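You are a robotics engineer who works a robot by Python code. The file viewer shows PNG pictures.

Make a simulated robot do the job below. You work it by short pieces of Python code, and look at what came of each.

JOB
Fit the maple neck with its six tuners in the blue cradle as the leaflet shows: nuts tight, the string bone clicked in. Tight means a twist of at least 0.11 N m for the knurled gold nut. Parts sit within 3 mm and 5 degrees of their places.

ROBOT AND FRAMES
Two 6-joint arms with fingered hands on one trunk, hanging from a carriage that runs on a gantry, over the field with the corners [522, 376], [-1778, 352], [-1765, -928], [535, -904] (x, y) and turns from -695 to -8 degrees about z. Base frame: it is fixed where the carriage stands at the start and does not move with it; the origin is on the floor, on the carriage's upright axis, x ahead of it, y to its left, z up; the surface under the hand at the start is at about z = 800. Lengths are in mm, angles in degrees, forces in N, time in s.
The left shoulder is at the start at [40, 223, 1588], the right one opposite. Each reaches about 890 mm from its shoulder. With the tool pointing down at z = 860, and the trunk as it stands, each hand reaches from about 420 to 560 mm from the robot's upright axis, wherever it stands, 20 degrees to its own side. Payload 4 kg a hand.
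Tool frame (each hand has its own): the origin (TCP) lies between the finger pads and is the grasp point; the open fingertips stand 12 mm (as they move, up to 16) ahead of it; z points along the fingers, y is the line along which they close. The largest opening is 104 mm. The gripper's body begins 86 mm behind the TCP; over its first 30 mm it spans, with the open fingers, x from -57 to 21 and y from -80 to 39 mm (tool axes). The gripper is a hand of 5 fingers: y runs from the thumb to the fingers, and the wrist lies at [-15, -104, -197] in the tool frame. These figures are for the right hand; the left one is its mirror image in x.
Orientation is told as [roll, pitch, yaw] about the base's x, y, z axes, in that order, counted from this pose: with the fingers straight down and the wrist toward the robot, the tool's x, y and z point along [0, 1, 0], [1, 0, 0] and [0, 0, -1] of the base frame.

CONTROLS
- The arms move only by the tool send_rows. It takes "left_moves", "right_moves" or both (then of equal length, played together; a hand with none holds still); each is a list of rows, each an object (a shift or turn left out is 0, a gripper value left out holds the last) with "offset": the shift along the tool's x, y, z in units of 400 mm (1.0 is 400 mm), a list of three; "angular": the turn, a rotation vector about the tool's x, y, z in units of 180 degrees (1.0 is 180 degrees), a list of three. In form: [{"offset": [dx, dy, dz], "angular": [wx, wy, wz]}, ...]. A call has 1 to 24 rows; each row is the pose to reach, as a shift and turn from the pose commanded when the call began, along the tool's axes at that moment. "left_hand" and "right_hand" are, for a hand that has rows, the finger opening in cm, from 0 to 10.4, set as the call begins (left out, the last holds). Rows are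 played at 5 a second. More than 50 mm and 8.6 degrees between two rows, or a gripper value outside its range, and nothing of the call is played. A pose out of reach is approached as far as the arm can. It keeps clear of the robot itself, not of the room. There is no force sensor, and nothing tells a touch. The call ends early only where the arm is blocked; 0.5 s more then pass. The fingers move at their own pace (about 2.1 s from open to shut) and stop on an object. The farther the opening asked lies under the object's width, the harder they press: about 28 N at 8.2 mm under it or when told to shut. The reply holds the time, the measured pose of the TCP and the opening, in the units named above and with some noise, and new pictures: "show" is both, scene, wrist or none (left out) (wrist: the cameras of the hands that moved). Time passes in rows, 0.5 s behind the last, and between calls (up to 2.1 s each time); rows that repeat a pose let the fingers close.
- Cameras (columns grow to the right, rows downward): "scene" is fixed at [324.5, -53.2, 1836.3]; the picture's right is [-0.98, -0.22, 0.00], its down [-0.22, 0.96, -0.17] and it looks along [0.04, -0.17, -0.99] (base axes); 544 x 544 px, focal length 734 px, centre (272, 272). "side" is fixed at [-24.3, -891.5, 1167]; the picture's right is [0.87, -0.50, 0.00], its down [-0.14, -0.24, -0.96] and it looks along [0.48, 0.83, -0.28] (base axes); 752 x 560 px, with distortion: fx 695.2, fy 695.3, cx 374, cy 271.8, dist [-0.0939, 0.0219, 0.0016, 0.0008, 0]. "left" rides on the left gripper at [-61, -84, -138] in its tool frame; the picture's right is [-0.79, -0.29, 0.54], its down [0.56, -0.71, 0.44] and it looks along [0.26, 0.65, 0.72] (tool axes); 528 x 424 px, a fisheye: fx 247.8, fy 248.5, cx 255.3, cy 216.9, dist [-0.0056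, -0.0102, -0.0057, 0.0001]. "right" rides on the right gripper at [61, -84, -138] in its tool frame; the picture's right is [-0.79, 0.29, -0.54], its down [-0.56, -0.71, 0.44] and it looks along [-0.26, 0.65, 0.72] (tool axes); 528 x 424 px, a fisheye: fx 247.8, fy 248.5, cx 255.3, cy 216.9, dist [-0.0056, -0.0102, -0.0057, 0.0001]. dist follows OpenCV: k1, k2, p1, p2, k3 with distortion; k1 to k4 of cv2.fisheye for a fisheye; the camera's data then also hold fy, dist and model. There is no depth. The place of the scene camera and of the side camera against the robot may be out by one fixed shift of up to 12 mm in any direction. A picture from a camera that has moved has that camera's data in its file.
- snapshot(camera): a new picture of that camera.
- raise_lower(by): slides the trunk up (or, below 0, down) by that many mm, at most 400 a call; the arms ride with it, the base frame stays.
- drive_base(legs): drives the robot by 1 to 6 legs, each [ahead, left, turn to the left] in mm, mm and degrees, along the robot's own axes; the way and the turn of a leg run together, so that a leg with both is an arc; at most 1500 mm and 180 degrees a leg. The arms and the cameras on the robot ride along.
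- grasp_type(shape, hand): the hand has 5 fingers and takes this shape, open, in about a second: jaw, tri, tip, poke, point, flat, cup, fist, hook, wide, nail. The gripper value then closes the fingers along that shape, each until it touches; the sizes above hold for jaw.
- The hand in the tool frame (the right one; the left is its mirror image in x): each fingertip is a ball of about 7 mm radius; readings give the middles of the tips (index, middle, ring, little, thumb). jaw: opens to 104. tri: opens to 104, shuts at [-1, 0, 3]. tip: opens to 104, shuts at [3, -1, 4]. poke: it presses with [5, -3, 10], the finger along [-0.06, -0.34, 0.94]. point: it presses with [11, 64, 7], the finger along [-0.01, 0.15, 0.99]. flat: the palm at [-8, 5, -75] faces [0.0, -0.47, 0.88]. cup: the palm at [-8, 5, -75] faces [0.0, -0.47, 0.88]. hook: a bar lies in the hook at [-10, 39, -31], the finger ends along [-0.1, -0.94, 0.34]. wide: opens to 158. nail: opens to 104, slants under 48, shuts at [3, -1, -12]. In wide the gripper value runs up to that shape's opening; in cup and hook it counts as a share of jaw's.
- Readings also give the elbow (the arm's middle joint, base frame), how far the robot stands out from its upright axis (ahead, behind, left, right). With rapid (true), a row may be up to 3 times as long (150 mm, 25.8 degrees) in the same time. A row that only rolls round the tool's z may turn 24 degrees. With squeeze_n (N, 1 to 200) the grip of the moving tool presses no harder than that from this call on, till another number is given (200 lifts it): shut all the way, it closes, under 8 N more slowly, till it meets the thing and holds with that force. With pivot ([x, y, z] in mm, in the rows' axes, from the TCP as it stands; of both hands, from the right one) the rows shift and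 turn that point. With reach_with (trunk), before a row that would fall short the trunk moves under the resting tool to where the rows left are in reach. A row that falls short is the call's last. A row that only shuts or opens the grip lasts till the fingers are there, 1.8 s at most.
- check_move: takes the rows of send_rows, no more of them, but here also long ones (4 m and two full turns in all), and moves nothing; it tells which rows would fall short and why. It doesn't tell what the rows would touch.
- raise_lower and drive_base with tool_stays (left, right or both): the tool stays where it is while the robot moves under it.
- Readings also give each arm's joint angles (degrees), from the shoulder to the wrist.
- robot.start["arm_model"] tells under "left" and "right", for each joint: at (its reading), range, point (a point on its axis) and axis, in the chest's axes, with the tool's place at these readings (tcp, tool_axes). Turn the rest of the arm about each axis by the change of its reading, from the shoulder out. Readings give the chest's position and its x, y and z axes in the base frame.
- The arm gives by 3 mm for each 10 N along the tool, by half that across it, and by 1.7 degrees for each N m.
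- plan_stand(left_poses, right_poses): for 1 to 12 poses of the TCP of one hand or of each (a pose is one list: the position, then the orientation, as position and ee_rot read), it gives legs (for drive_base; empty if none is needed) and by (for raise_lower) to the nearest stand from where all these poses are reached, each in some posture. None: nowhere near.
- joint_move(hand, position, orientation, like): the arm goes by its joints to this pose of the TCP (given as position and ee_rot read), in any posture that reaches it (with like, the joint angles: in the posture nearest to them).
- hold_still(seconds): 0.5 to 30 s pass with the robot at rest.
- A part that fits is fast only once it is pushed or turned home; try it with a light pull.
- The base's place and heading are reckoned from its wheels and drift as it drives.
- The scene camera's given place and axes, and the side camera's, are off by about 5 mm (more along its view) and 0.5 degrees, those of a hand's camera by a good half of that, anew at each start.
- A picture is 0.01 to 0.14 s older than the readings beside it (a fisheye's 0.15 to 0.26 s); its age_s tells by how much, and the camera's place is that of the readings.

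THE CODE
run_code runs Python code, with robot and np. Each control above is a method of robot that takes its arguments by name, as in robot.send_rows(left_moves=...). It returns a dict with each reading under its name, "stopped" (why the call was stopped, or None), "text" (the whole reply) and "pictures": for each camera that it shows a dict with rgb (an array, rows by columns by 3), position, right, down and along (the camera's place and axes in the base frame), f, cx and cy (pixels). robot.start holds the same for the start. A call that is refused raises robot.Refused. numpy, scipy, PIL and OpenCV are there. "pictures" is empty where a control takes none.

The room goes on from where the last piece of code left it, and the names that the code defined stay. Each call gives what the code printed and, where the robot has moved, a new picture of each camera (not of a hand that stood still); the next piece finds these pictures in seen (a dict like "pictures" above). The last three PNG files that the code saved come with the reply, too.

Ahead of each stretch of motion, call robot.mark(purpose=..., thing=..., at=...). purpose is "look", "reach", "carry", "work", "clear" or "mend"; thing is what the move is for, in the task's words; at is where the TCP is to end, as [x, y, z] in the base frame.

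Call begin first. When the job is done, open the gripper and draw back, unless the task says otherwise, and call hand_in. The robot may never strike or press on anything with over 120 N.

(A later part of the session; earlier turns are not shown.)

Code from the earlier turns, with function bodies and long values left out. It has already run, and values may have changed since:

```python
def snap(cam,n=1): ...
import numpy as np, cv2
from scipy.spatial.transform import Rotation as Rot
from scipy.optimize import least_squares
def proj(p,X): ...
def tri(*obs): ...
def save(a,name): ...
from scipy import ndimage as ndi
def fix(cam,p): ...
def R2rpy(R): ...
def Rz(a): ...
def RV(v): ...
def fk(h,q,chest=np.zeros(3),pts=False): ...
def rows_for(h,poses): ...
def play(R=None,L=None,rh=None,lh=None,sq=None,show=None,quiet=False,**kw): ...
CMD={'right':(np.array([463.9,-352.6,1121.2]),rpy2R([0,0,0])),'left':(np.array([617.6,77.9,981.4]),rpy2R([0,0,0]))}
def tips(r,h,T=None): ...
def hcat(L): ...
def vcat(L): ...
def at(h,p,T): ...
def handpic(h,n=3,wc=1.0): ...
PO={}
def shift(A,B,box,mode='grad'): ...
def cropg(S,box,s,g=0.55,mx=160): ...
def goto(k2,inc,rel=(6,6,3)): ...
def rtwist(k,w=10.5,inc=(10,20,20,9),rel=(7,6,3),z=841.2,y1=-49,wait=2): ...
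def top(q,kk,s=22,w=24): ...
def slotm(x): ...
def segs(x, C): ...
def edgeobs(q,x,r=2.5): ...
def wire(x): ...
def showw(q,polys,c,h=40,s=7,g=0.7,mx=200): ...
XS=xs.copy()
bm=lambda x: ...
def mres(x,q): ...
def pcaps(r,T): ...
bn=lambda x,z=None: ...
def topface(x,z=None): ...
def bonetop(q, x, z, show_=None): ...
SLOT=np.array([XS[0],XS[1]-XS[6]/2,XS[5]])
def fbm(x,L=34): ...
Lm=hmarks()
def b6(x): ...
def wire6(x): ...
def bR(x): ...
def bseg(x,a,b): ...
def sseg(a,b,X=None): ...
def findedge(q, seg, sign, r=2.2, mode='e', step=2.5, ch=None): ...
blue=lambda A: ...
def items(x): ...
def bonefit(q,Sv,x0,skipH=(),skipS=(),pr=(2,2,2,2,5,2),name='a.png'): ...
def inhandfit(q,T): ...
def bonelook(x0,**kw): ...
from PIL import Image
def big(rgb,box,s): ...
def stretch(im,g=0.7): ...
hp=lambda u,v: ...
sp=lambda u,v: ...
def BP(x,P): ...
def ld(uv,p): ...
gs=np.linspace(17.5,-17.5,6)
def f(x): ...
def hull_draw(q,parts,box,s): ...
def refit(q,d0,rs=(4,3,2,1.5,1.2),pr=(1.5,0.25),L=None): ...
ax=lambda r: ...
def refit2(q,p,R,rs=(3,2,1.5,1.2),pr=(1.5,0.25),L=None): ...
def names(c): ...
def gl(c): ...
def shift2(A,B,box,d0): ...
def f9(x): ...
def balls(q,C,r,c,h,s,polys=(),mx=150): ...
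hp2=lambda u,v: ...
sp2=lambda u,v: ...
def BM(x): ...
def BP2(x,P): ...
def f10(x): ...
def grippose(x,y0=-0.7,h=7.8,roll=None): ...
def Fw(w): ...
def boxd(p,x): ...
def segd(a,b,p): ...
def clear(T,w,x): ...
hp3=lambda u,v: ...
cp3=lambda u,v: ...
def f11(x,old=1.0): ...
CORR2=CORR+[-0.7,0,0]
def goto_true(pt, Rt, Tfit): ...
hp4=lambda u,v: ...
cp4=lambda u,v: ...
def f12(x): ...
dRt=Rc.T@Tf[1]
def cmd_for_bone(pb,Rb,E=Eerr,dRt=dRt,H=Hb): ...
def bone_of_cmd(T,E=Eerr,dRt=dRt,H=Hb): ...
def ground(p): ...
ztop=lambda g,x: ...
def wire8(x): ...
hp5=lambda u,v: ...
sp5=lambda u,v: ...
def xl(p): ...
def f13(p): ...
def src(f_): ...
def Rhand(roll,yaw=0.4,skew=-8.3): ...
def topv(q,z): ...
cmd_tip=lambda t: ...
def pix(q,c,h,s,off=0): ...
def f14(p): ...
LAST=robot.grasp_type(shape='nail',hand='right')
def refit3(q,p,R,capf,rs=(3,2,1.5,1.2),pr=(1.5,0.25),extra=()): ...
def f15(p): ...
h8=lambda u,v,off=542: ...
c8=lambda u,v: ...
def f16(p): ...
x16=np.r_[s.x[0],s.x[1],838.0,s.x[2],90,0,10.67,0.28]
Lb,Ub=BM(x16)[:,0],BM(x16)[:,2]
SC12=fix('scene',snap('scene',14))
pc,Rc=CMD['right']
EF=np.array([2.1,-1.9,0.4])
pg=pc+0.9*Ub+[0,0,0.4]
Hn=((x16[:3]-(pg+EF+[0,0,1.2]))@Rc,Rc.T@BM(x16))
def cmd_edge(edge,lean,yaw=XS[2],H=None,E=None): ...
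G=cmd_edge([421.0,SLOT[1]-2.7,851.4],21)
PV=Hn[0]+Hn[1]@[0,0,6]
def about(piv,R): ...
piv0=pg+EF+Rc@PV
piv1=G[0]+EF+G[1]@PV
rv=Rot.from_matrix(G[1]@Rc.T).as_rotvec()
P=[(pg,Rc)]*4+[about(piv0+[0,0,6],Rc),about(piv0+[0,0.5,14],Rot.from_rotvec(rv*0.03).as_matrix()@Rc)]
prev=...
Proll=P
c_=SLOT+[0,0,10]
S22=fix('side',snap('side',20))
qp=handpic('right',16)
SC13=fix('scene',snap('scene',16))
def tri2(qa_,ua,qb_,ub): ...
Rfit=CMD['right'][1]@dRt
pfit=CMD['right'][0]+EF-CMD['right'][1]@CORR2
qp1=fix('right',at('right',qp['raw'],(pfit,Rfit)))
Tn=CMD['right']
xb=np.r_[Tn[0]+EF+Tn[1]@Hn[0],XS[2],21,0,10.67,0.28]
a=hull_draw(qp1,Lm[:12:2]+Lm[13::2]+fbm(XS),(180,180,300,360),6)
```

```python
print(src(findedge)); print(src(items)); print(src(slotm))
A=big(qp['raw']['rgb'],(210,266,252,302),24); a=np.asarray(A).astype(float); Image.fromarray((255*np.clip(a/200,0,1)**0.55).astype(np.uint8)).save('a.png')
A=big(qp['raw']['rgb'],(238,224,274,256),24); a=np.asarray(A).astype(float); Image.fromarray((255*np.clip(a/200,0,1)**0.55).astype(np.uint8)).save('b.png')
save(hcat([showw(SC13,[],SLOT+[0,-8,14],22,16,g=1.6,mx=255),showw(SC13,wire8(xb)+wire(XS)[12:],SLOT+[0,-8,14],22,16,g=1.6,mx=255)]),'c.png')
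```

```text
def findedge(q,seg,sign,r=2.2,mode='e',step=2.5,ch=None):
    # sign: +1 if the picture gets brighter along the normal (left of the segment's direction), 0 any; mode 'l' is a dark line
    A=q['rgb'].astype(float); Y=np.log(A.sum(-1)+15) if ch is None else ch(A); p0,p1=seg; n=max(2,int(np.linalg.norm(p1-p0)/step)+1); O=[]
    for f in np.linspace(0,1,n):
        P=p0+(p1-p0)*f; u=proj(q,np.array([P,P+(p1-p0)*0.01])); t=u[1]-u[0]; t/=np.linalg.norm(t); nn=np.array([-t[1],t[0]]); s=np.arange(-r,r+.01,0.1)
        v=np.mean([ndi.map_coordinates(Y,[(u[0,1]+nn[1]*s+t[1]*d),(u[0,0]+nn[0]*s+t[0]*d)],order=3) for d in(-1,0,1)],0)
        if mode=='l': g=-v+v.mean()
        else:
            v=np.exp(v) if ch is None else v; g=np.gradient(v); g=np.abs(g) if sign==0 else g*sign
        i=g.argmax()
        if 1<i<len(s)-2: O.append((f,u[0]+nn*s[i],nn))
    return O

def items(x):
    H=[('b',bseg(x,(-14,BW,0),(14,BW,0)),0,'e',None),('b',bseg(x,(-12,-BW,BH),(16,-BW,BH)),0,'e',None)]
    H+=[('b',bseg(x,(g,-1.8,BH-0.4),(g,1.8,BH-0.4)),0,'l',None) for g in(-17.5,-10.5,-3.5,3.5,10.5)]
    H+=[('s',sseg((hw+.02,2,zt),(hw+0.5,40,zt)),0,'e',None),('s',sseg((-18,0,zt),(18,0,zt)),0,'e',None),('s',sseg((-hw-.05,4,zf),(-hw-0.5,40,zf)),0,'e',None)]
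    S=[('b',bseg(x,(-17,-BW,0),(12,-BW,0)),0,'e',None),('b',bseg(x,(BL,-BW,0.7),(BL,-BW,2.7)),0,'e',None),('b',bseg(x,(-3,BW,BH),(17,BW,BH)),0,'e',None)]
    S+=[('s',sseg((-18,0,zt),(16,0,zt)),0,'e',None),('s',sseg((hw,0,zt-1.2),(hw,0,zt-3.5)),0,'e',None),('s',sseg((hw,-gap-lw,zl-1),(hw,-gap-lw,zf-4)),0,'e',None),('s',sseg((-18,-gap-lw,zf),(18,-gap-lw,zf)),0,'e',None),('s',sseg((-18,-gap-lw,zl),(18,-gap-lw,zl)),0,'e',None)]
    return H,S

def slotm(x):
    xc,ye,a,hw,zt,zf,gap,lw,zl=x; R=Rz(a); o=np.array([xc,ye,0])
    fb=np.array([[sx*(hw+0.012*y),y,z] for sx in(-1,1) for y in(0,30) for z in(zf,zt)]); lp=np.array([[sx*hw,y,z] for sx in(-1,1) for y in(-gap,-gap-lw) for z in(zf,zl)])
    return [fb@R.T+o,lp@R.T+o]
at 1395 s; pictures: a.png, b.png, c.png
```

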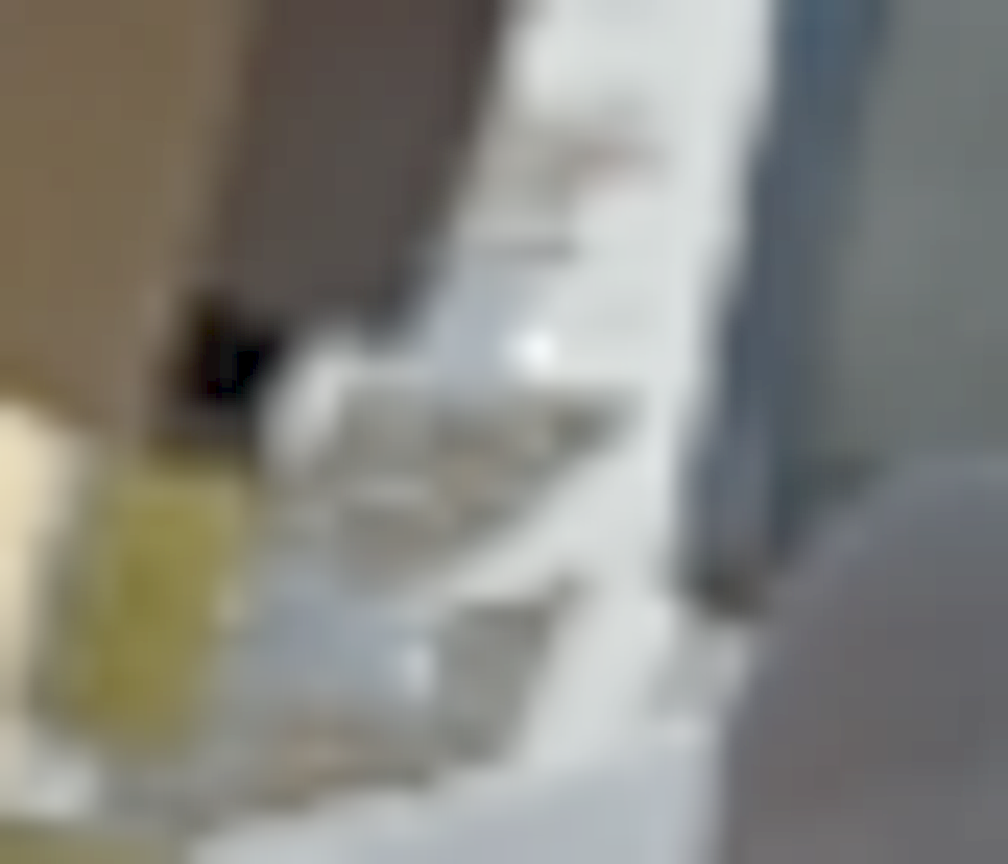

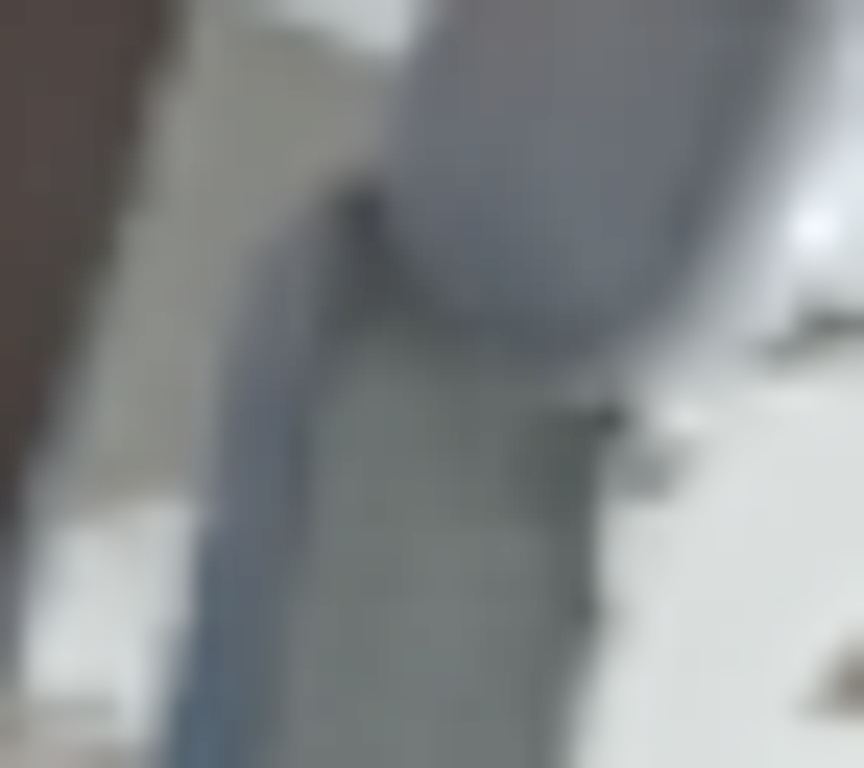

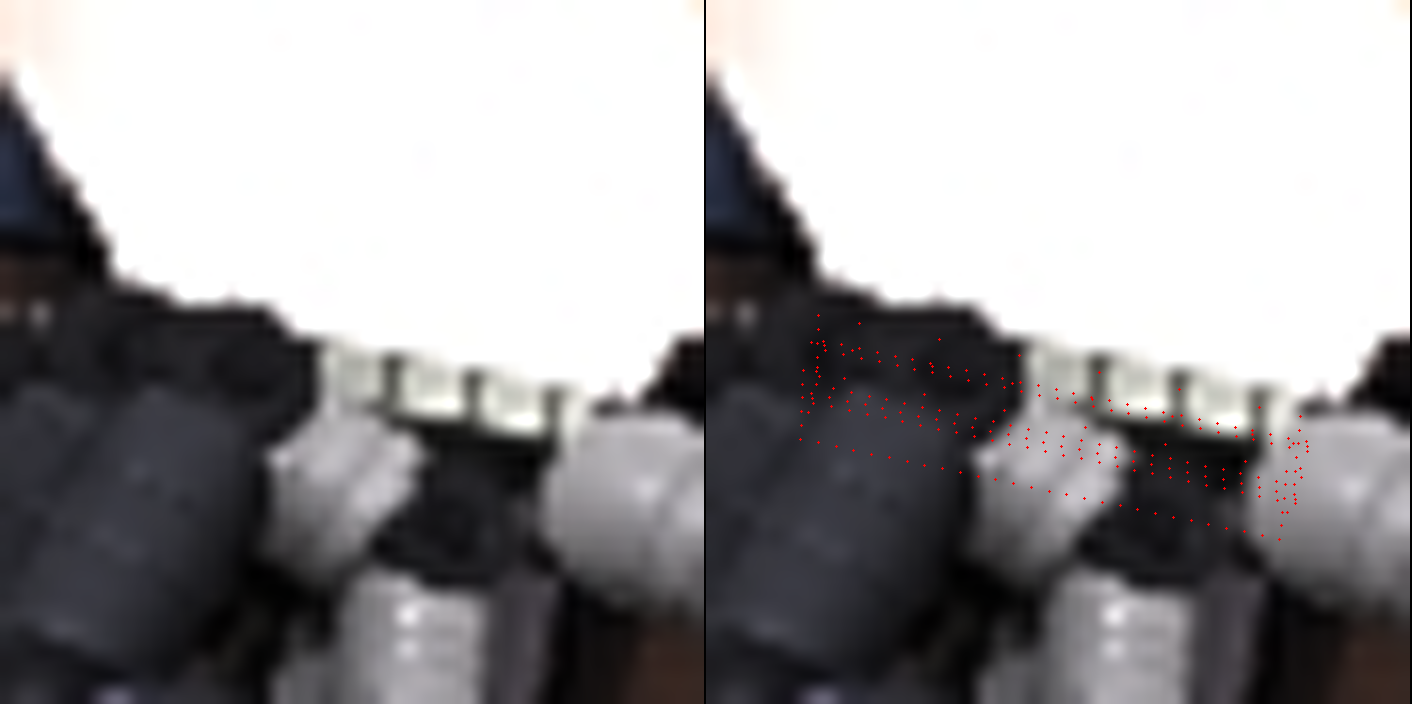

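```python
ha=lambda u,v:np.array([210+(u+0.5)/24-0.5,266+(v+0.5)/24-0.5]); hb=lambda u,v:np.array([238+(u+0.5)/24-0.5,224+(v+0.5)/24-0.5]); hc=lambda u,v:np.array([180+(u-722+0.5)/6-0.5,180+(v+0.5)/6-0.5])
sa=lambda u,v:pix(S22,SLOT+[0,0,9],30,14)(u,v+100); ca=pix(SC13,SLOT+[0,-8,14],22,16)
NP=lambda P:np.array(P,float)@Rz(XS[2]).T+SLOT
def hcam(q,T,d):
    T2=(T[0]+d[:3],RV(d[3:6])@T[1]); c=fix('right',at('right',q['raw'],T2)); c.update(T=T2,raw=q['raw'],h='right'); return c
T0p=(pfit,Rfit)
def neck_res(c):
    o=[]; hw_=21.5
    e=proj(c,NP([[-hw_,3.55,5.65],[-hw_-0.3,28,5.65]])); o+=[2*ld(e,ha(505,0)),2*ld(e,ha(445,220)),2*ld(e,hb(180,20))*0+0]
    e=proj(c,NP([[-hw_-0.4,36,5.65],[-hw_-0.6,55,5.65]])); o+=[2*ld(e,hb(180,20))]
    e=proj(c,NP([[-hw_,3.55,0],[-hw_-0.3,28,0]])); o+=[1.5*ld(e,ha(255,0)),1.5*ld(e,ha(205,230))]
    o+=list(2*(proj(c,NP([[-hw_,3.55,5.65]]))[0]-ha(408,338))); o+=list(1.5*(proj(c,NP([[-hw_,3.55,0]]))[0]-ha(195,288)))
    o+=list(2*(proj(c,NP([[-hw_,-8.35,3.3]]))[0]-ha(252,464))); o+=list(1.5*(proj(c,NP([[-hw_,-8.35,0]]))[0]-ha(148,440)))
    for k,uv in (('N3',(1014,806)),('N2',(985,869)),('N1',(963,911)),('F2',(1041,607)),('F1',(1009,683)),('F3',(1081,506))): o+=list(proj(c,np.array([np.r_[PO[k],853.9]]))[0]-hc(*uv))
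    return o
s=least_squares(lambda d:np.r_[neck_res(hcam(qp,T0p,d)),0.4*d[:3]/2,0.4*d[3:]/0.5],np.zeros(6)); print(s.x,np.round(s.fun,1)); dcam=s.x; qp2=hcam(qp,T0p,dcam)
def f17(p,split=False):
    x=np.r_[p[:6],10.67,0.28]; Lh=p[6]; ds=np.r_[p[7:9]]; dc=p[9:11]; o=[]
    B=lambda P:BP2(x,P)
    o+=list(1.5*(proj(qp2,B([[-Lh,-2.92,0]]))[0]-ha(680,600)))
    e=proj(qp2,B([[-18,-2.92,0],[0,-2.92,0]])); o+=[2*ld(e,ha(773,0)),2*ld(e,ha(690,420))]
    e=proj(qp2,B([[0,-2.92,0],[20,-2.92,0]])); o+=[2*ld(e,hb(160,750))]
    e=proj(qp2,B([[-18,2.92,0],[0,2.92,0]])); o+=[1.5*ld(e,ha(882,20)),1.5*ld(e,ha(815,350))]
    e=proj(qp2,B([[0,2.92,0],[20,2.92,0]])); o+=[1.5*ld(e,hb(272,700))]
    o+=list(proj(qp2,B([[Lh,2.92,0]]))[0]-hb(338,182)); o+=list(proj(qp2,B([[Lh,-2.92,0]]))[0]-hb(262,255))
    e=proj(qp2,B([[0,2.92,10.67],[15,2.92,10.55]])); o+=[2*ld(e,hb(568,720))]
    nh=len(o)
    for g,uf,ub in zip(gs,[(648,170),(578,186),(510,201),(440,217),(372,233),(303,250)],[(610,135),(542,151),(473,168),(403,185),(335,203),(268,220)]):
        o+=list(proj(S22,B([[g,-2.92,ztop(g,x)]]))[0]+ds-sa(*uf))+list(proj(S22,B([[g,2.92,ztop(g,x)]]))[0]+ds-sa(*ub))
    o+=list(1.5*(proj(S22,B([[Lh,-2.92,0]]))[0]+ds-sa(652,253))); e=proj(S22,B([[-20,-2.92,0],[20,-2.92,0]]))+ds; o+=[2*ld(e,sa(300,340)),2*ld(e,sa(560,278))]
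    for P_,uv in (([21.5,-8.35,1.6],(686,392)),([-21.5,-8.35,0],(270,500)),([21.5,3.55,5.65],(600,290)),([-21.5,3.55,5.65],(190,405))): o+=list(2*(proj(S22,NP([P_]))[0]+ds-sa(*uv)))
    ns=len(o)
    for g,uv in zip(gs[3:],[(392,384),(471,400),(551,417)]): o+=list(2*(proj(SC13,B([[g,0,10.6]]))[0]+dc-ca(*uv)))
    o+=list(dc/0.25*0.4)+[(Lh-21.25)/0.3*0.4]
    return (o[:nh],o[nh:ns],o[ns:]) if split else np.array(o)
s=least_squares(f17,np.r_[xb[:6],21.25,0,0,0,0]); sd=np.sqrt(np.diag(np.linalg.inv(s.jac.T@s.jac)))*0.45
print(s.x,sd); [print(np.round(o,1)) for o in f17(s.x,True)]
x17=np.r_[s.x[:6],10.67,0.28]
print('foot front edge rel slot',((BP2(x17,[[-21,-2.92,0],[0,-2.92,0],[21,-2.92,0]])-SLOT)@Rz(XS[2])).round(2))
print('foot back edge rel slot',((BP2(x17,[[-21,2.92,0],[0,2.92,0],[21,2.92,0]])-SLOT)@Rz(XS[2])).round(2))
save(hcat([showw(qp2,wire8(x17)+wire(XS),SLOT+[-3,0,10],45,9,g=0.6,mx=200),showw(S22,wire8(x17)+wire(XS),SLOT+[0,0,9],28,14,mx=230)]),'a.png')
```

```text
[-2.4   0.39  1.43 -0.63  1.65  1.18] [-1.3 -0.7  0.   2.   0.3  0.2  0.8 -0.1 -0.2 -0.8  2.1  1.6  0.4  0.6 -1.6 -0.6 -1.7 -0.3 -1.4  0.2 -0.3 -0.6  0.3 -0.1 -0.7 -1.3 -0.5  0.1  0.3 -0.5  1.3  0.9]
[ 419.75 -277.65  854.47   -0.06   22.48    1.9    21.28   -0.35   -0.09   -0.55    0.75] [0.14 0.21 0.06 0.61 0.99 0.25 0.15 0.11 0.08 0.15 0.18]
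[-1.4 -0.3  0.1 -0.1  0.9  0.5  0.1  0.6  0.8 -0.6 -0.7 -0.1 -2.6]
[-0.1  0.7 -0.  -0.   0.1  0.5  0.  -0.3  0.1  0.3  0.1 -0.7  0.2  0.1  0.2 -0.9  0.  -0.   0.1 -1.2 -0.1 -0.2 -0.2 -1.4 -0.5  1.4  0.7 -0.8  0.2 -0.6 -0.3  1.4  0.6  0.9 -0.4 -1.1]
[ 0.1 -0.4  0.3 -0.3  0.3 -0.3 -0.9  1.2  0. ]
foot front edge rel slot [[-22.95  -4.69  13.3 ]
 [ -1.96  -4.86  12.61]
 [ 19.02  -5.02  11.91]]
foot back edge rel slot [[-22.84   0.7   15.53]
 [ -1.85   0.54  14.84]
 [ 19.14   0.37  14.14]]
at 1395 s; pictures: a.png
```

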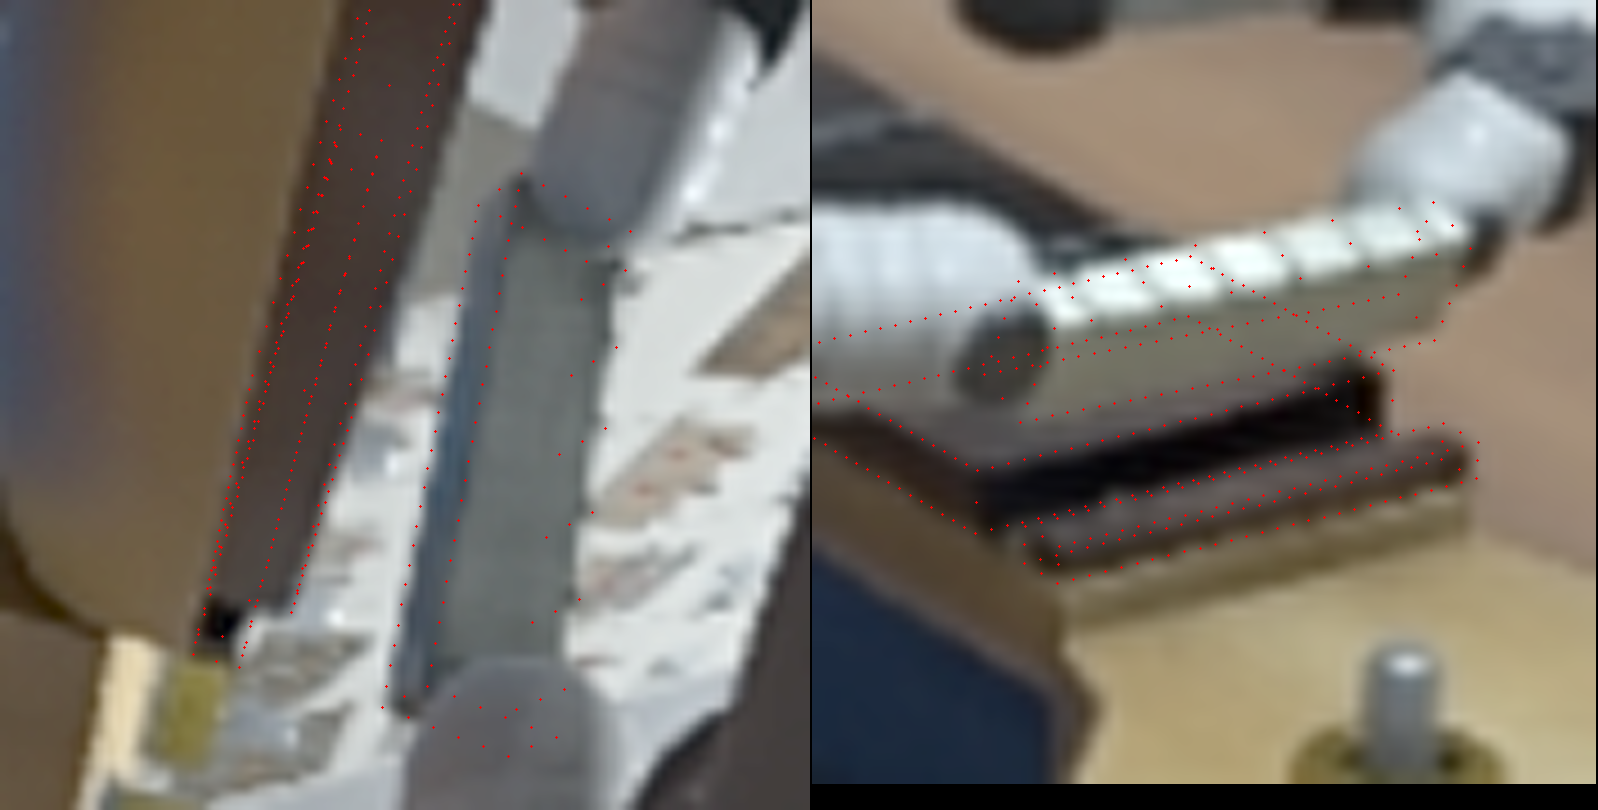

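```python
for nm in ('SC1','SC8','SC9','SC12'):
    V=globals()[nm]; o=[]
    for seg in (([-12,3.55,5.65],[12,3.55,5.65]),([-12,-3.55,3.3],[8,-3.55,3.3]),([-14,-8.35,3.3],[4,-8.35,3.3]),([21.7,12,5.65],[22,34,5.65]),([-21.7,16,5.65],[-22,34,5.65])):
        S_=NP(seg); O=findedge(V,(S_[0],S_[1]),0,2.2)
        if O:
            d=np.array([(a[1]-proj(V,(S_[0]+(S_[1]-S_[0])*a[0])[None])[0]) for a in O]); o.append((np.median(d,0).round(2),len(O)))
    print(nm,o,'| vs now',shift(V,SC13,(236,116,290,140)),shift(V,SC13,(190,330,225,420)))
save(hcat([showw(SC12,wire(XS),SLOT,22,16,mx=130),showw(SC12,[],SLOT,22,16,mx=130)]),'a.png')
```

```text
SC1 [(array([-0.18,  0.88]), 10), (array([-0.16,  0.78]), 8), (array([-0.14,  0.69]), 7), (array([0., 0.]), 7), (array([-0.24, -0.05]), 8)] | vs now (array([1.08, 2.67]), np.float32(0.1)) (array([ 0.16, -0.33]), np.float32(0.94))
SC8 [(array([-0.18,  0.88]), 10), (array([-0.18,  0.88]), 6), (array([-0.16,  0.78]), 8), (array([-0.19, -0.05]), 9), (array([-0.24, -0.05]), 8)] | vs now (array([ 0.18, -0.33]), np.float32(0.76)) (array([ 0.17, -0.32]), np.float32(0.94))
SC9 [(array([-0.16,  0.78]), 10), (array([-0.18,  0.88]), 8), (array([-0.17,  0.83]), 8), (array([-0.19, -0.05]), 9), (array([-0.2 , -0.04]), 8)] | vs now (array([ 0.21, -0.33]), np.float32(0.81)) (array([ 0.17, -0.31]), np.float32(0.93))
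SC12 [(array([-0.1 ,  0.49]), 10), (array([-0.06,  0.29]), 8), (array([-0.1 ,  0.49]), 8), (array([-0.19, -0.05]), 9), (array([-0.24, -0.05]), 8)] | vs now (array([0.01, 0.08]), np.float32(0.73)) (array([0.01, 0.05]), np.float32(0.97))
at 1395 s; pictures: a.png
```

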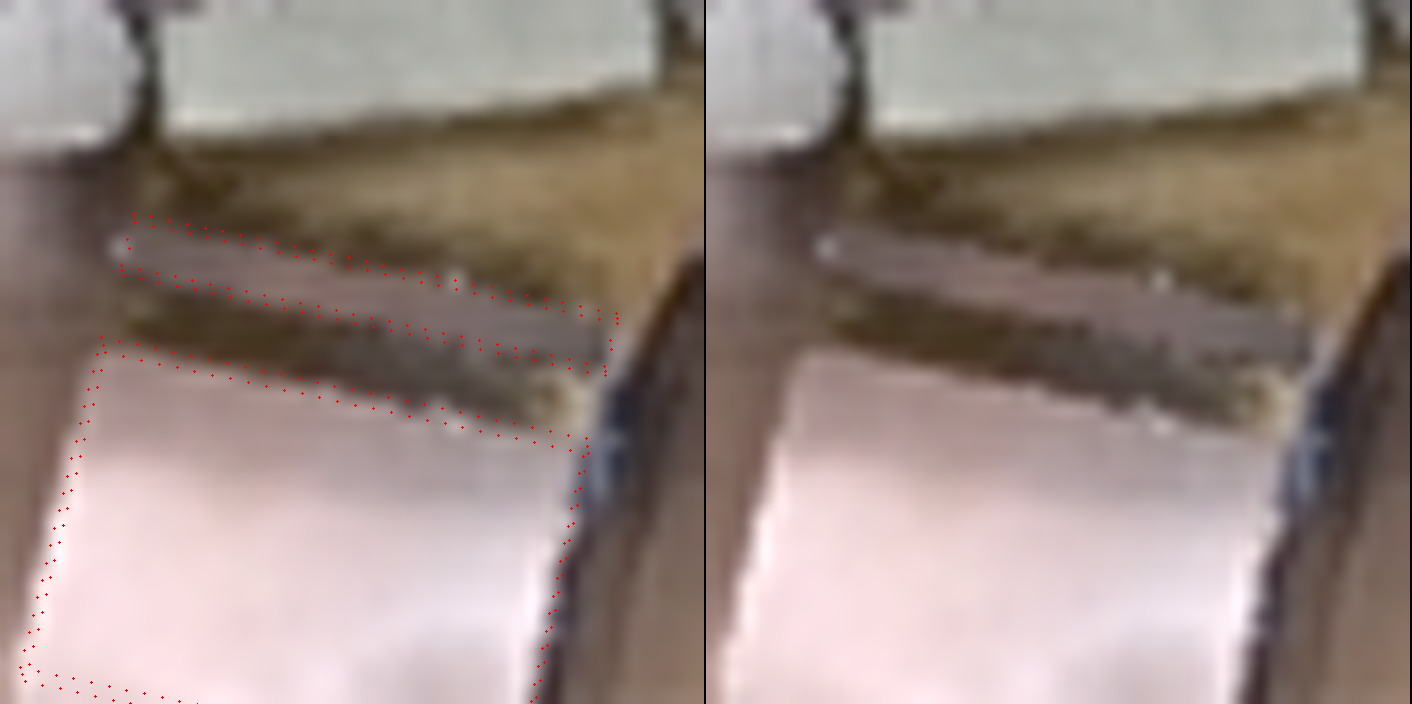

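```python
def f18(p,w=(1,1,1)):
    a,b,c=f17(p,True); c=list(c); c[-3:-1]=list((p[9:11]-[-0.3,0.5])/0.1*0.4)
    return np.r_[w[0]*np.array(a),w[1]*np.array(b),w[2]*np.array(c[:-3]),c[-3:],0.4*(p[3:6]-[0.4,21,0])/[2,4,3],0.4*(p[7:9]-[-0.35,-0.09])/1]
for w in ((1,1,1),(0.01,1,1),(1,0.01,1),(1,1,0.01)):
    s=least_squares(f18,np.r_[x17[:6],21.25,-0.35,-0.09,-0.3,0.5],args=(w,)); x_=np.r_[s.x[:6],10.67,0.28]
    print(w,((BP2(x_,[[0,-2.92,0]])-SLOT)@Rz(XS[2])).round(2),s.x[3:7].round(2),np.sqrt(np.diag(np.linalg.inv(s.jac.T@s.jac)))[:6].round(2)*0.45)
    if w==(1,1,1): x18=x_
print('pose by command',((BP2(xb,[[0,-2.92,0]])-SLOT)).round(2))
Cp=tips(LAST,'right',qp2['T'])[[0,4]]+qp2['T'][1]@CORR2; print('tips in bone',((Cp-x18[:3])@BM(x18)).round(1))
print(np.degrees(Rot.from_matrix(qp2['T'][1]@CMD['right'][1].T).as_rotvec()))
```

```text
(1, 1, 1) [[-1.92 -4.82 12.6 ]] [-0.13 22.12  1.91 21.3 ] [0.13 0.19 0.06 0.57 0.95 0.24]
(0.01, 1, 1) [[-1.11 -4.45 12.11]] [ 0.35 21.65 -0.46 21.33] [0.2  0.32 0.21 0.72 1.62 0.54]
(1, 0.01, 1) [[-1.99 -4.73 12.55]] [-1.67 22.63  2.52 21.42] [0.21 0.29 0.06 1.02 1.16 0.29]
(1, 1, 0.01) [[-2.   -5.17 12.64]] [ 0.59 23.06  1.89 21.21] [0.14 0.23 0.06 0.66 0.98 0.25]
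pose by command [[-0.64 -2.7  10.65]]
tips in bone [[ 21.6   6.8   6. ]
 [-26.8   5.3   6.6]]
[0.38 0.46 0.53]
at 1395 s; pictures: none, as the robot has not moved
```

```python
pc,Rc=CMD['right']
edge_now=np.array([-1.6,-4.8,12.5]); edge_t=np.array([-1.4,-2.85,5.3])
piv=SLOT+edge_now; Ecur=np.array([0.5,-2.5,1.5])   # true minus commanded, roughly; only used as the pivot for a small turn
dR=Rz(0.4)@RV([0,-0.6,0]); lever=pc+Ecur-piv
pt=pc+(edge_t-edge_now)+(dR@lever-lever); Rt=dR@Rc
d=pt-pc
P=[(pc+d*[0.5,0.5,0.2],Rt),(pc+d*[0.9,0.9,0.5],Rt),(pc+d*[1,1,0.8],Rt),(pc+d*[1,1,0.96],Rt),(pt,Rt)]
robot.mark(purpose='carry',thing='string bone',at=[float(v) for v in pt])
r=play(R=P,quiet=True)
print(LAST['stopped'],LAST['clock'],LAST['right_position'],CMD['right'][0].round(1),LAST['right_ee_rot'],LAST['right_gripper_width'])
S23=fix('side',snap('side',20)); qr=handpic('right',16); SC14=fix('scene',snap('scene',16))
print(qr['T'][0]-qp['T'][0],d)
x19=x18.copy(); x19[:3]+=edge_t-edge_now; x19[3]+=0.4; x19[5]-=0.6
Tq=(qp2['T'][0]+d,dR@qp2['T'][1]); qr1=hcam(qr,Tq,np.zeros(6))
save(hcat([showw(qr1,wire8(x19)+wire(XS),SLOT+[-3,0,6],45,9,g=0.6,mx=200),showw(S23,wire8(x19)+wire(XS)[12:],SLOT+[0,0,6],28,14,mx=230)]),'a.png')
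save(hcat([showw(qr1,[],SLOT+[-3,0,6],45,9,g=0.6,mx=200),showw(S23,[],SLOT+[0,0,6],28,14,mx=230)]),'b.png')
save(hcat([showw(SC14,[],SLOT+[0,-8,14],22,16,g=1.2,mx=255),showw(SC14,wire8(x19),SLOT+[0,-8,14],22,16,g=1.2,mx=255)]),'c.png')
```

```text
None 1395.8 [421.3, -285.8, 853.8] [ 419.5 -283.7  852.6] [-69.3, -8.5, -1.0] 33.6
[ 0.1   2.   -6.84] [ 0.17  1.95 -7.2 ]
at 1396 s; pictures: scene, right, side, a.png, b.png, c.png
```

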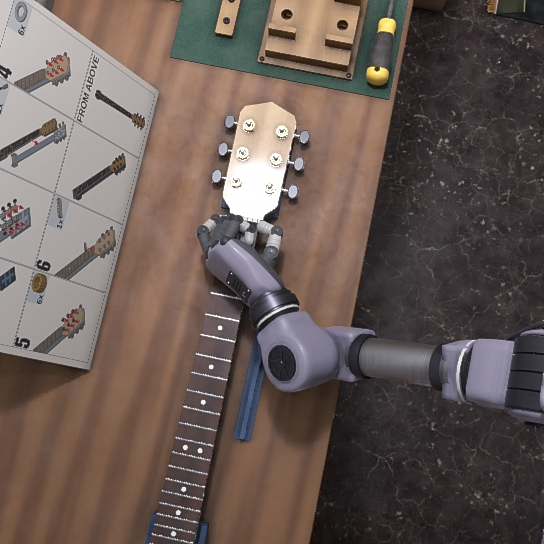

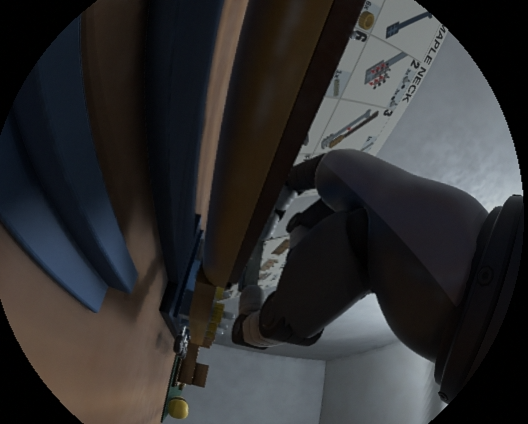

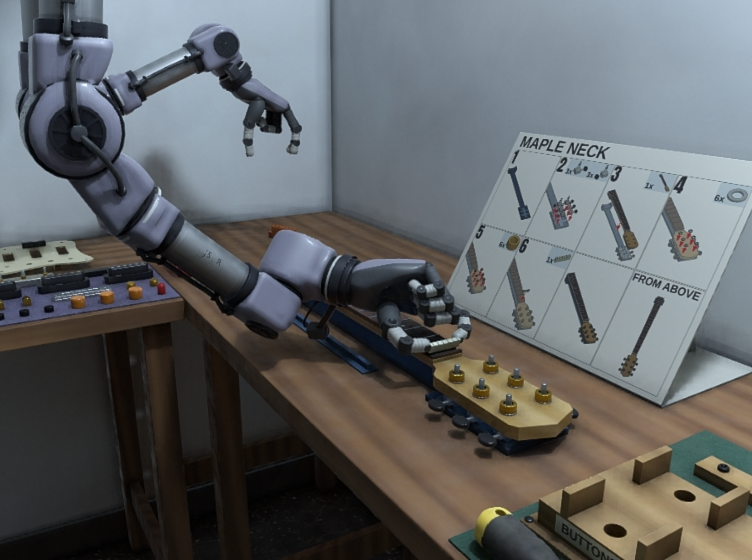

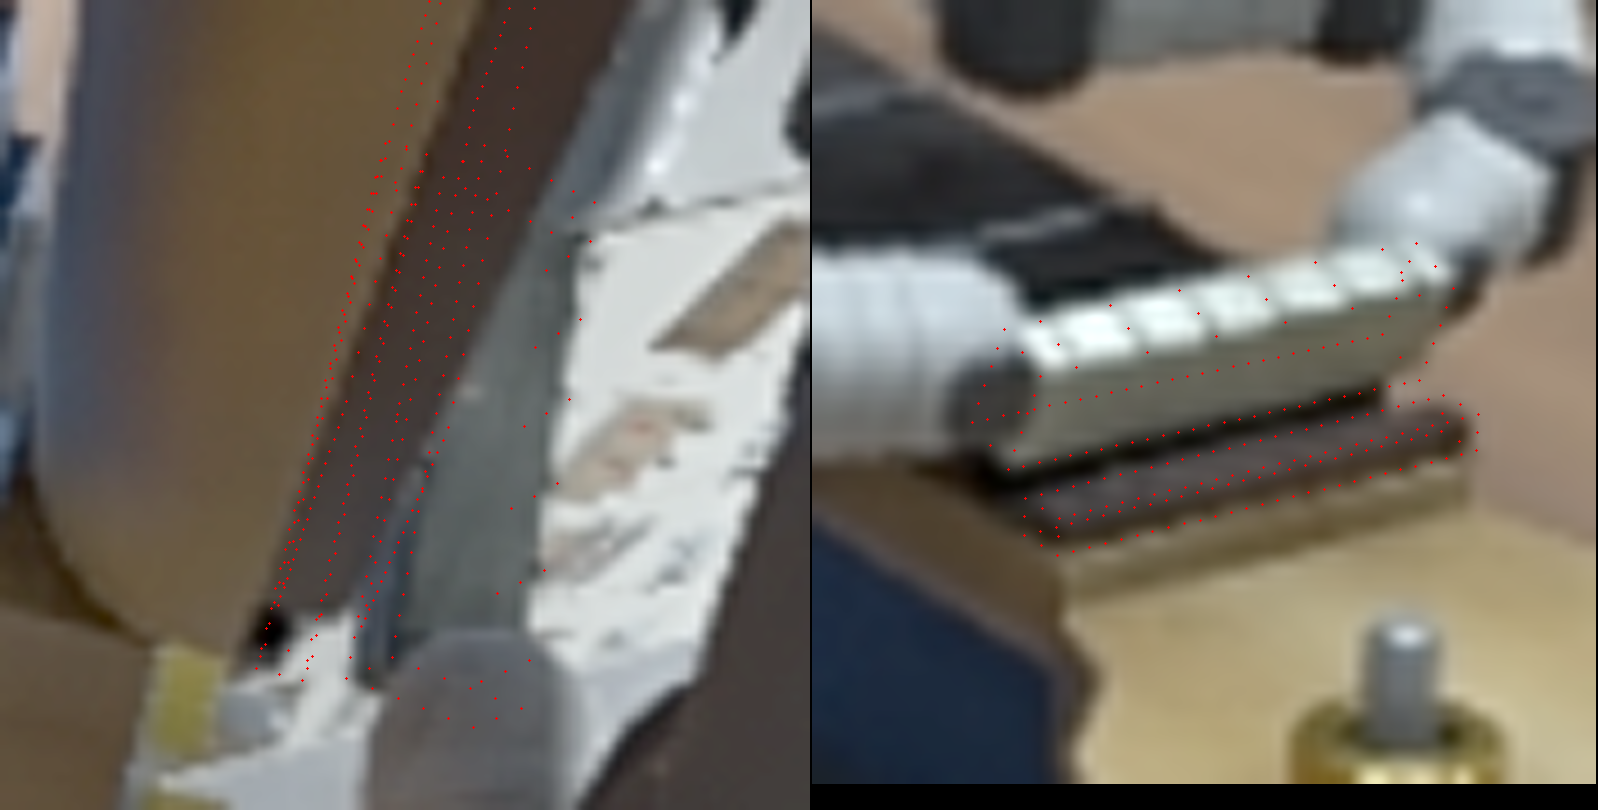

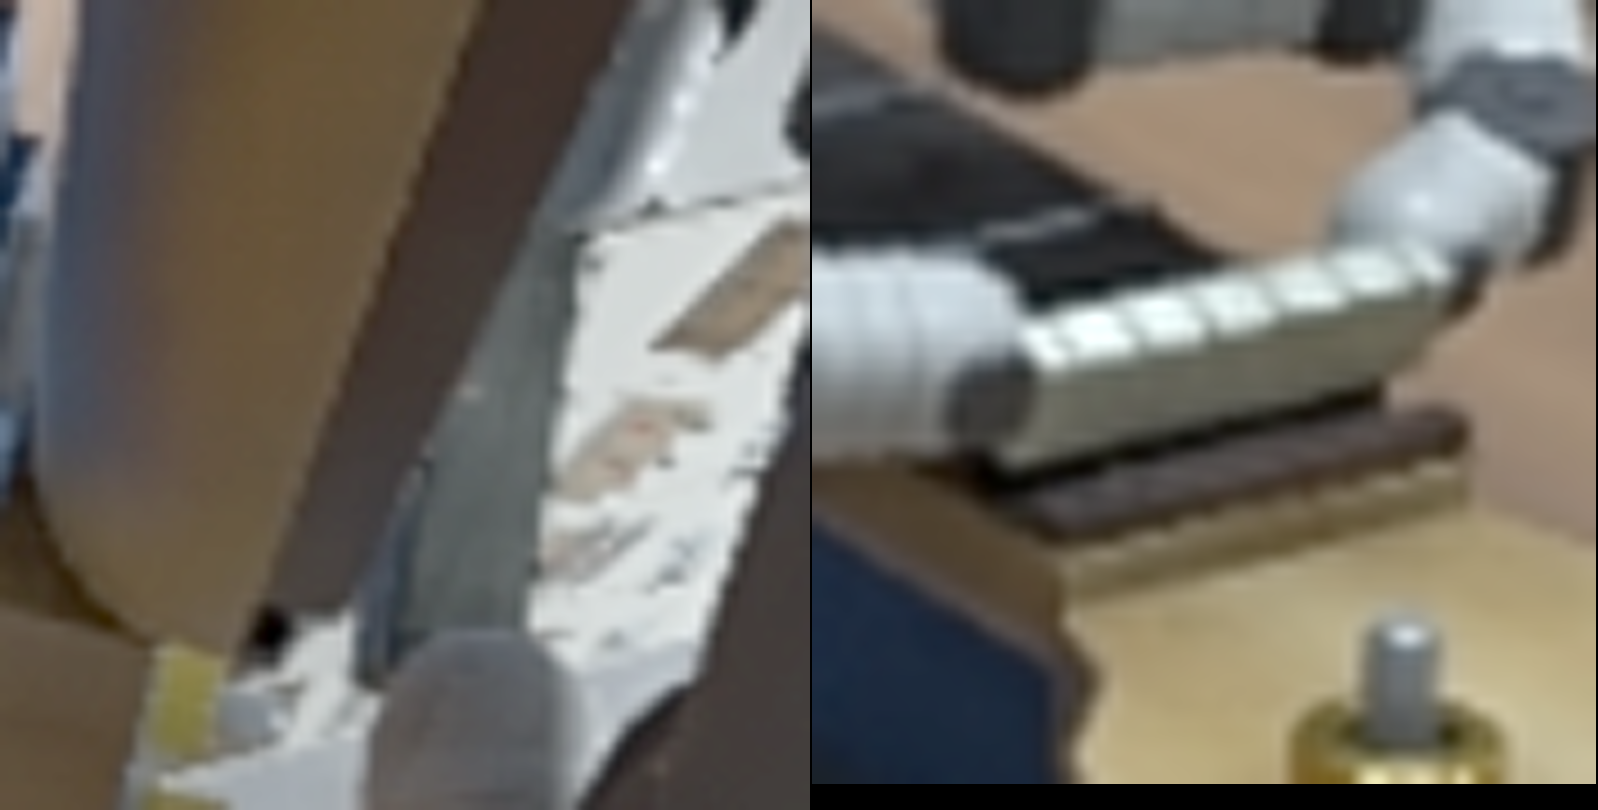

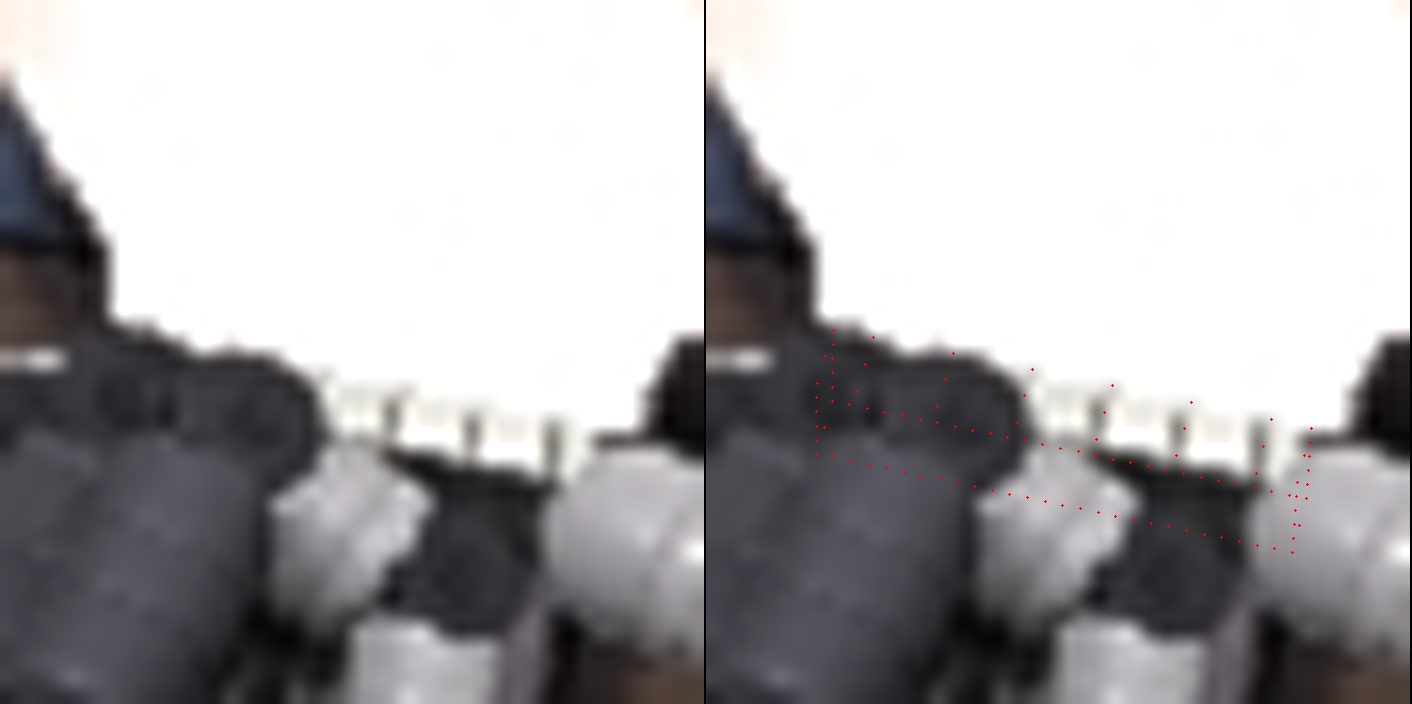

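```python
def shift3(A,B,box,d0,sig=3.0):
    x0,y0,x1,y1=box; f_=lambda p:np.sqrt(p['rgb'].astype(np.float32).sum(2))
    a,b=f_(A),f_(B); yy,xx=np.mgrid[y0:y1,x0:x1].astype(float)
    def e(d):
        w=ndi.map_coordinates(b,[yy+d[1],xx+d[0]],order=3); t=a[y0:y1,x0:x1]; w=(w-w.mean())/w.std(); t=(t-t.mean())/t.std(); return (w-t).ravel()
    s=least_squares(e,d0); return s.x.round(2),round(float(1-np.mean(s.fun**2)/2),2)
ub=proj(S22,BP2(x18,[[0,0,10]]))[0]; ut=proj(S22,BP2(x18,[[-23,-2,6]]))[0]; print(ub,ut)
b1=(int(ub[0])-10,int(ub[1])-2,int(ub[0])+11,int(ub[1])+6); b2=(int(ut[0])-10,int(ut[1])-6,int(ut[0])+8,int(ut[1])+4)
ms=[shift3(S22,S23,b,[-1,5.2]) for b in (b1,b2)]; print(ms,shift3(S22,S23,(446,368,470,392),[0.01,0.01]))
uc=proj(SC13,BP2(x18,[[-10,0,10]]))[0]; print(uc)
b3=(int(uc[0])-7,int(uc[1])-2,int(uc[0])+7,int(uc[1])+4); b4=(int(uc[0])+6,int(uc[1])+2,int(uc[0])+20,int(uc[1])+12)
mc=[shift3(SC13,SC14,b,[0.1,2.4]) for b in (b3,b4)]; print(mc,shift3(SC13,SC14,(236,116,290,140),[0.01,0.01]))
Pb=BP2(x18,[[-8,0,9]])
for i in (0,1):
    f_=lambda d:np.r_[proj(S22,Pb+d)[0]-proj(S22,Pb)[0]-ms[i][0],proj(SC13,Pb+d)[0]-proj(SC13,Pb)[0]-mc[i][0]]
    s=least_squares(f_,[0,2,-7.]); print(s.x,s.fun.round(2),'edge now',edge_now+s.x)
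A=big(qr['raw']['rgb'],(215,266,257,302),24); a=np.asarray(A).astype(float); Image.fromarray((255*np.clip(a/200,0,1)**0.55).astype(np.uint8)).save('a.png')
```

```text
[445.46 336.61] [428.99 343.49]
[(array([-1.14,  5.08]), 0.95), (array([-1.07,  5.05]), 0.99)] (array([-0.02,  0.01]), 1.0)
[252.24 216.9 ]
[(array([-0.06,  2.32]), 0.91), (array([-0.08,  2.48]), 0.98)] (array([-0.,  0.]), 1.0)
[-0.13  1.63 -6.84] [ 0.06 -0.01  0.05  0.05] edge now [-1.73 -3.17  5.66]
[-0.04  1.77 -6.89] [-0.02  0.   -0.01 -0.01] edge now [-1.64 -3.03  5.61]
at 1396 s; pictures: a.png
```

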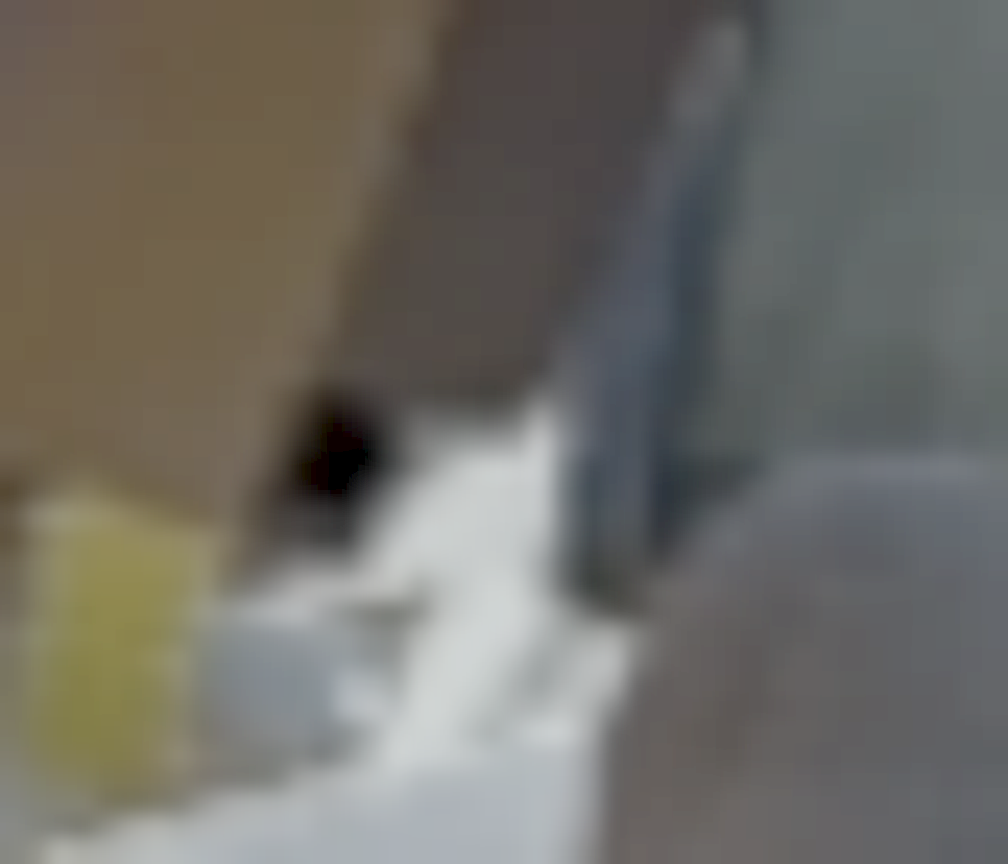

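```python
pc,Rc=CMD['right']
P=[(pc+np.array(d),Rc) for d in ([0.1,0.55,-0.5],[0.1,0.75,-1.3],[0.1,0.75,-2.2],[0.1,0.78,-3.1],[0.1,0.8,-3.6])]
robot.mark(purpose='carry',thing='string bone',at=[float(v) for v in P[-1][0]])
r=play(R=P,quiet=True)
print(LAST['stopped'],LAST['clock'],LAST['right_position'],CMD['right'][0].round(1),LAST['right_ee_rot'],LAST['right_gripper_width'],LAST['right_fingertips'][0],LAST['right_fingertips'][4])
S24=fix('side',snap('side',16)); qs=handpic('right',12); SC15=fix('scene',snap('scene',12))
mv=lambda b,dx,dy:(b[0]+dx,b[1]+dy,b[2]+dx,b[3]+dy)
ms=[shift3(S23,S24,mv(b,-1,5),[-0.3,2.6]) for b in (b1,b2)]; mc=[shift3(SC14,SC15,mv(b,0,2),[0.1,1.1]) for b in (b3,b4)]; print(ms,mc,shift3(S23,S24,(446,368,470,392),[0.01,0.01]))
for i in (0,1):
    f_=lambda d:np.r_[proj(S22,Pb+d)[0]-proj(S22,Pb)[0]-ms[i][0],proj(SC13,Pb+d)[0]-proj(SC13,Pb)[0]-mc[i][0]]
    s=least_squares(f_,[0,1,-3.]); print(s.x,s.fun.round(2),'edge now',np.array([-1.7,-3.1,5.63])+s.x)
save(hcat([showw(S23,[],SLOT+[0,0,6],28,14,mx=230),showw(S24,[],SLOT+[0,0,6],28,14,mx=230)]),'a.png')
save(hcat([cropg(qr['raw'],(205,230,285,320),9,0.6,200),cropg(qs['raw'],(205,230,285,320),9,0.6,200)]),'b.png')
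```

```text
None 1397.3 [422.6, -285.2, 851.8] [ 419.6 -282.9  849. ] [-69.1, -8.8, -1.0] 28.9 [8.3, 19.0, -13.4] [0.2, -22.2, -14.4]
[(array([6.27, 3.89]), 0.85), (array([2.23, 3.29]), 0.8)] [(array([3.22, 2.76]), 0.45), (array([-1.78,  0.87]), 0.95)] (array([0.17, 0.07]), 0.99)
[ 1.34 -2.34 -5.25] [-4.28  0.79 -3.67 -3.64] edge now [-0.36 -5.44  0.38]
[ 3.02  0.25 -4.86] [-0.34  0.06 -0.29 -0.29] edge now [ 1.32 -2.85  0.77]
at 1398 s; pictures: scene, right, side, a.png, b.png
```

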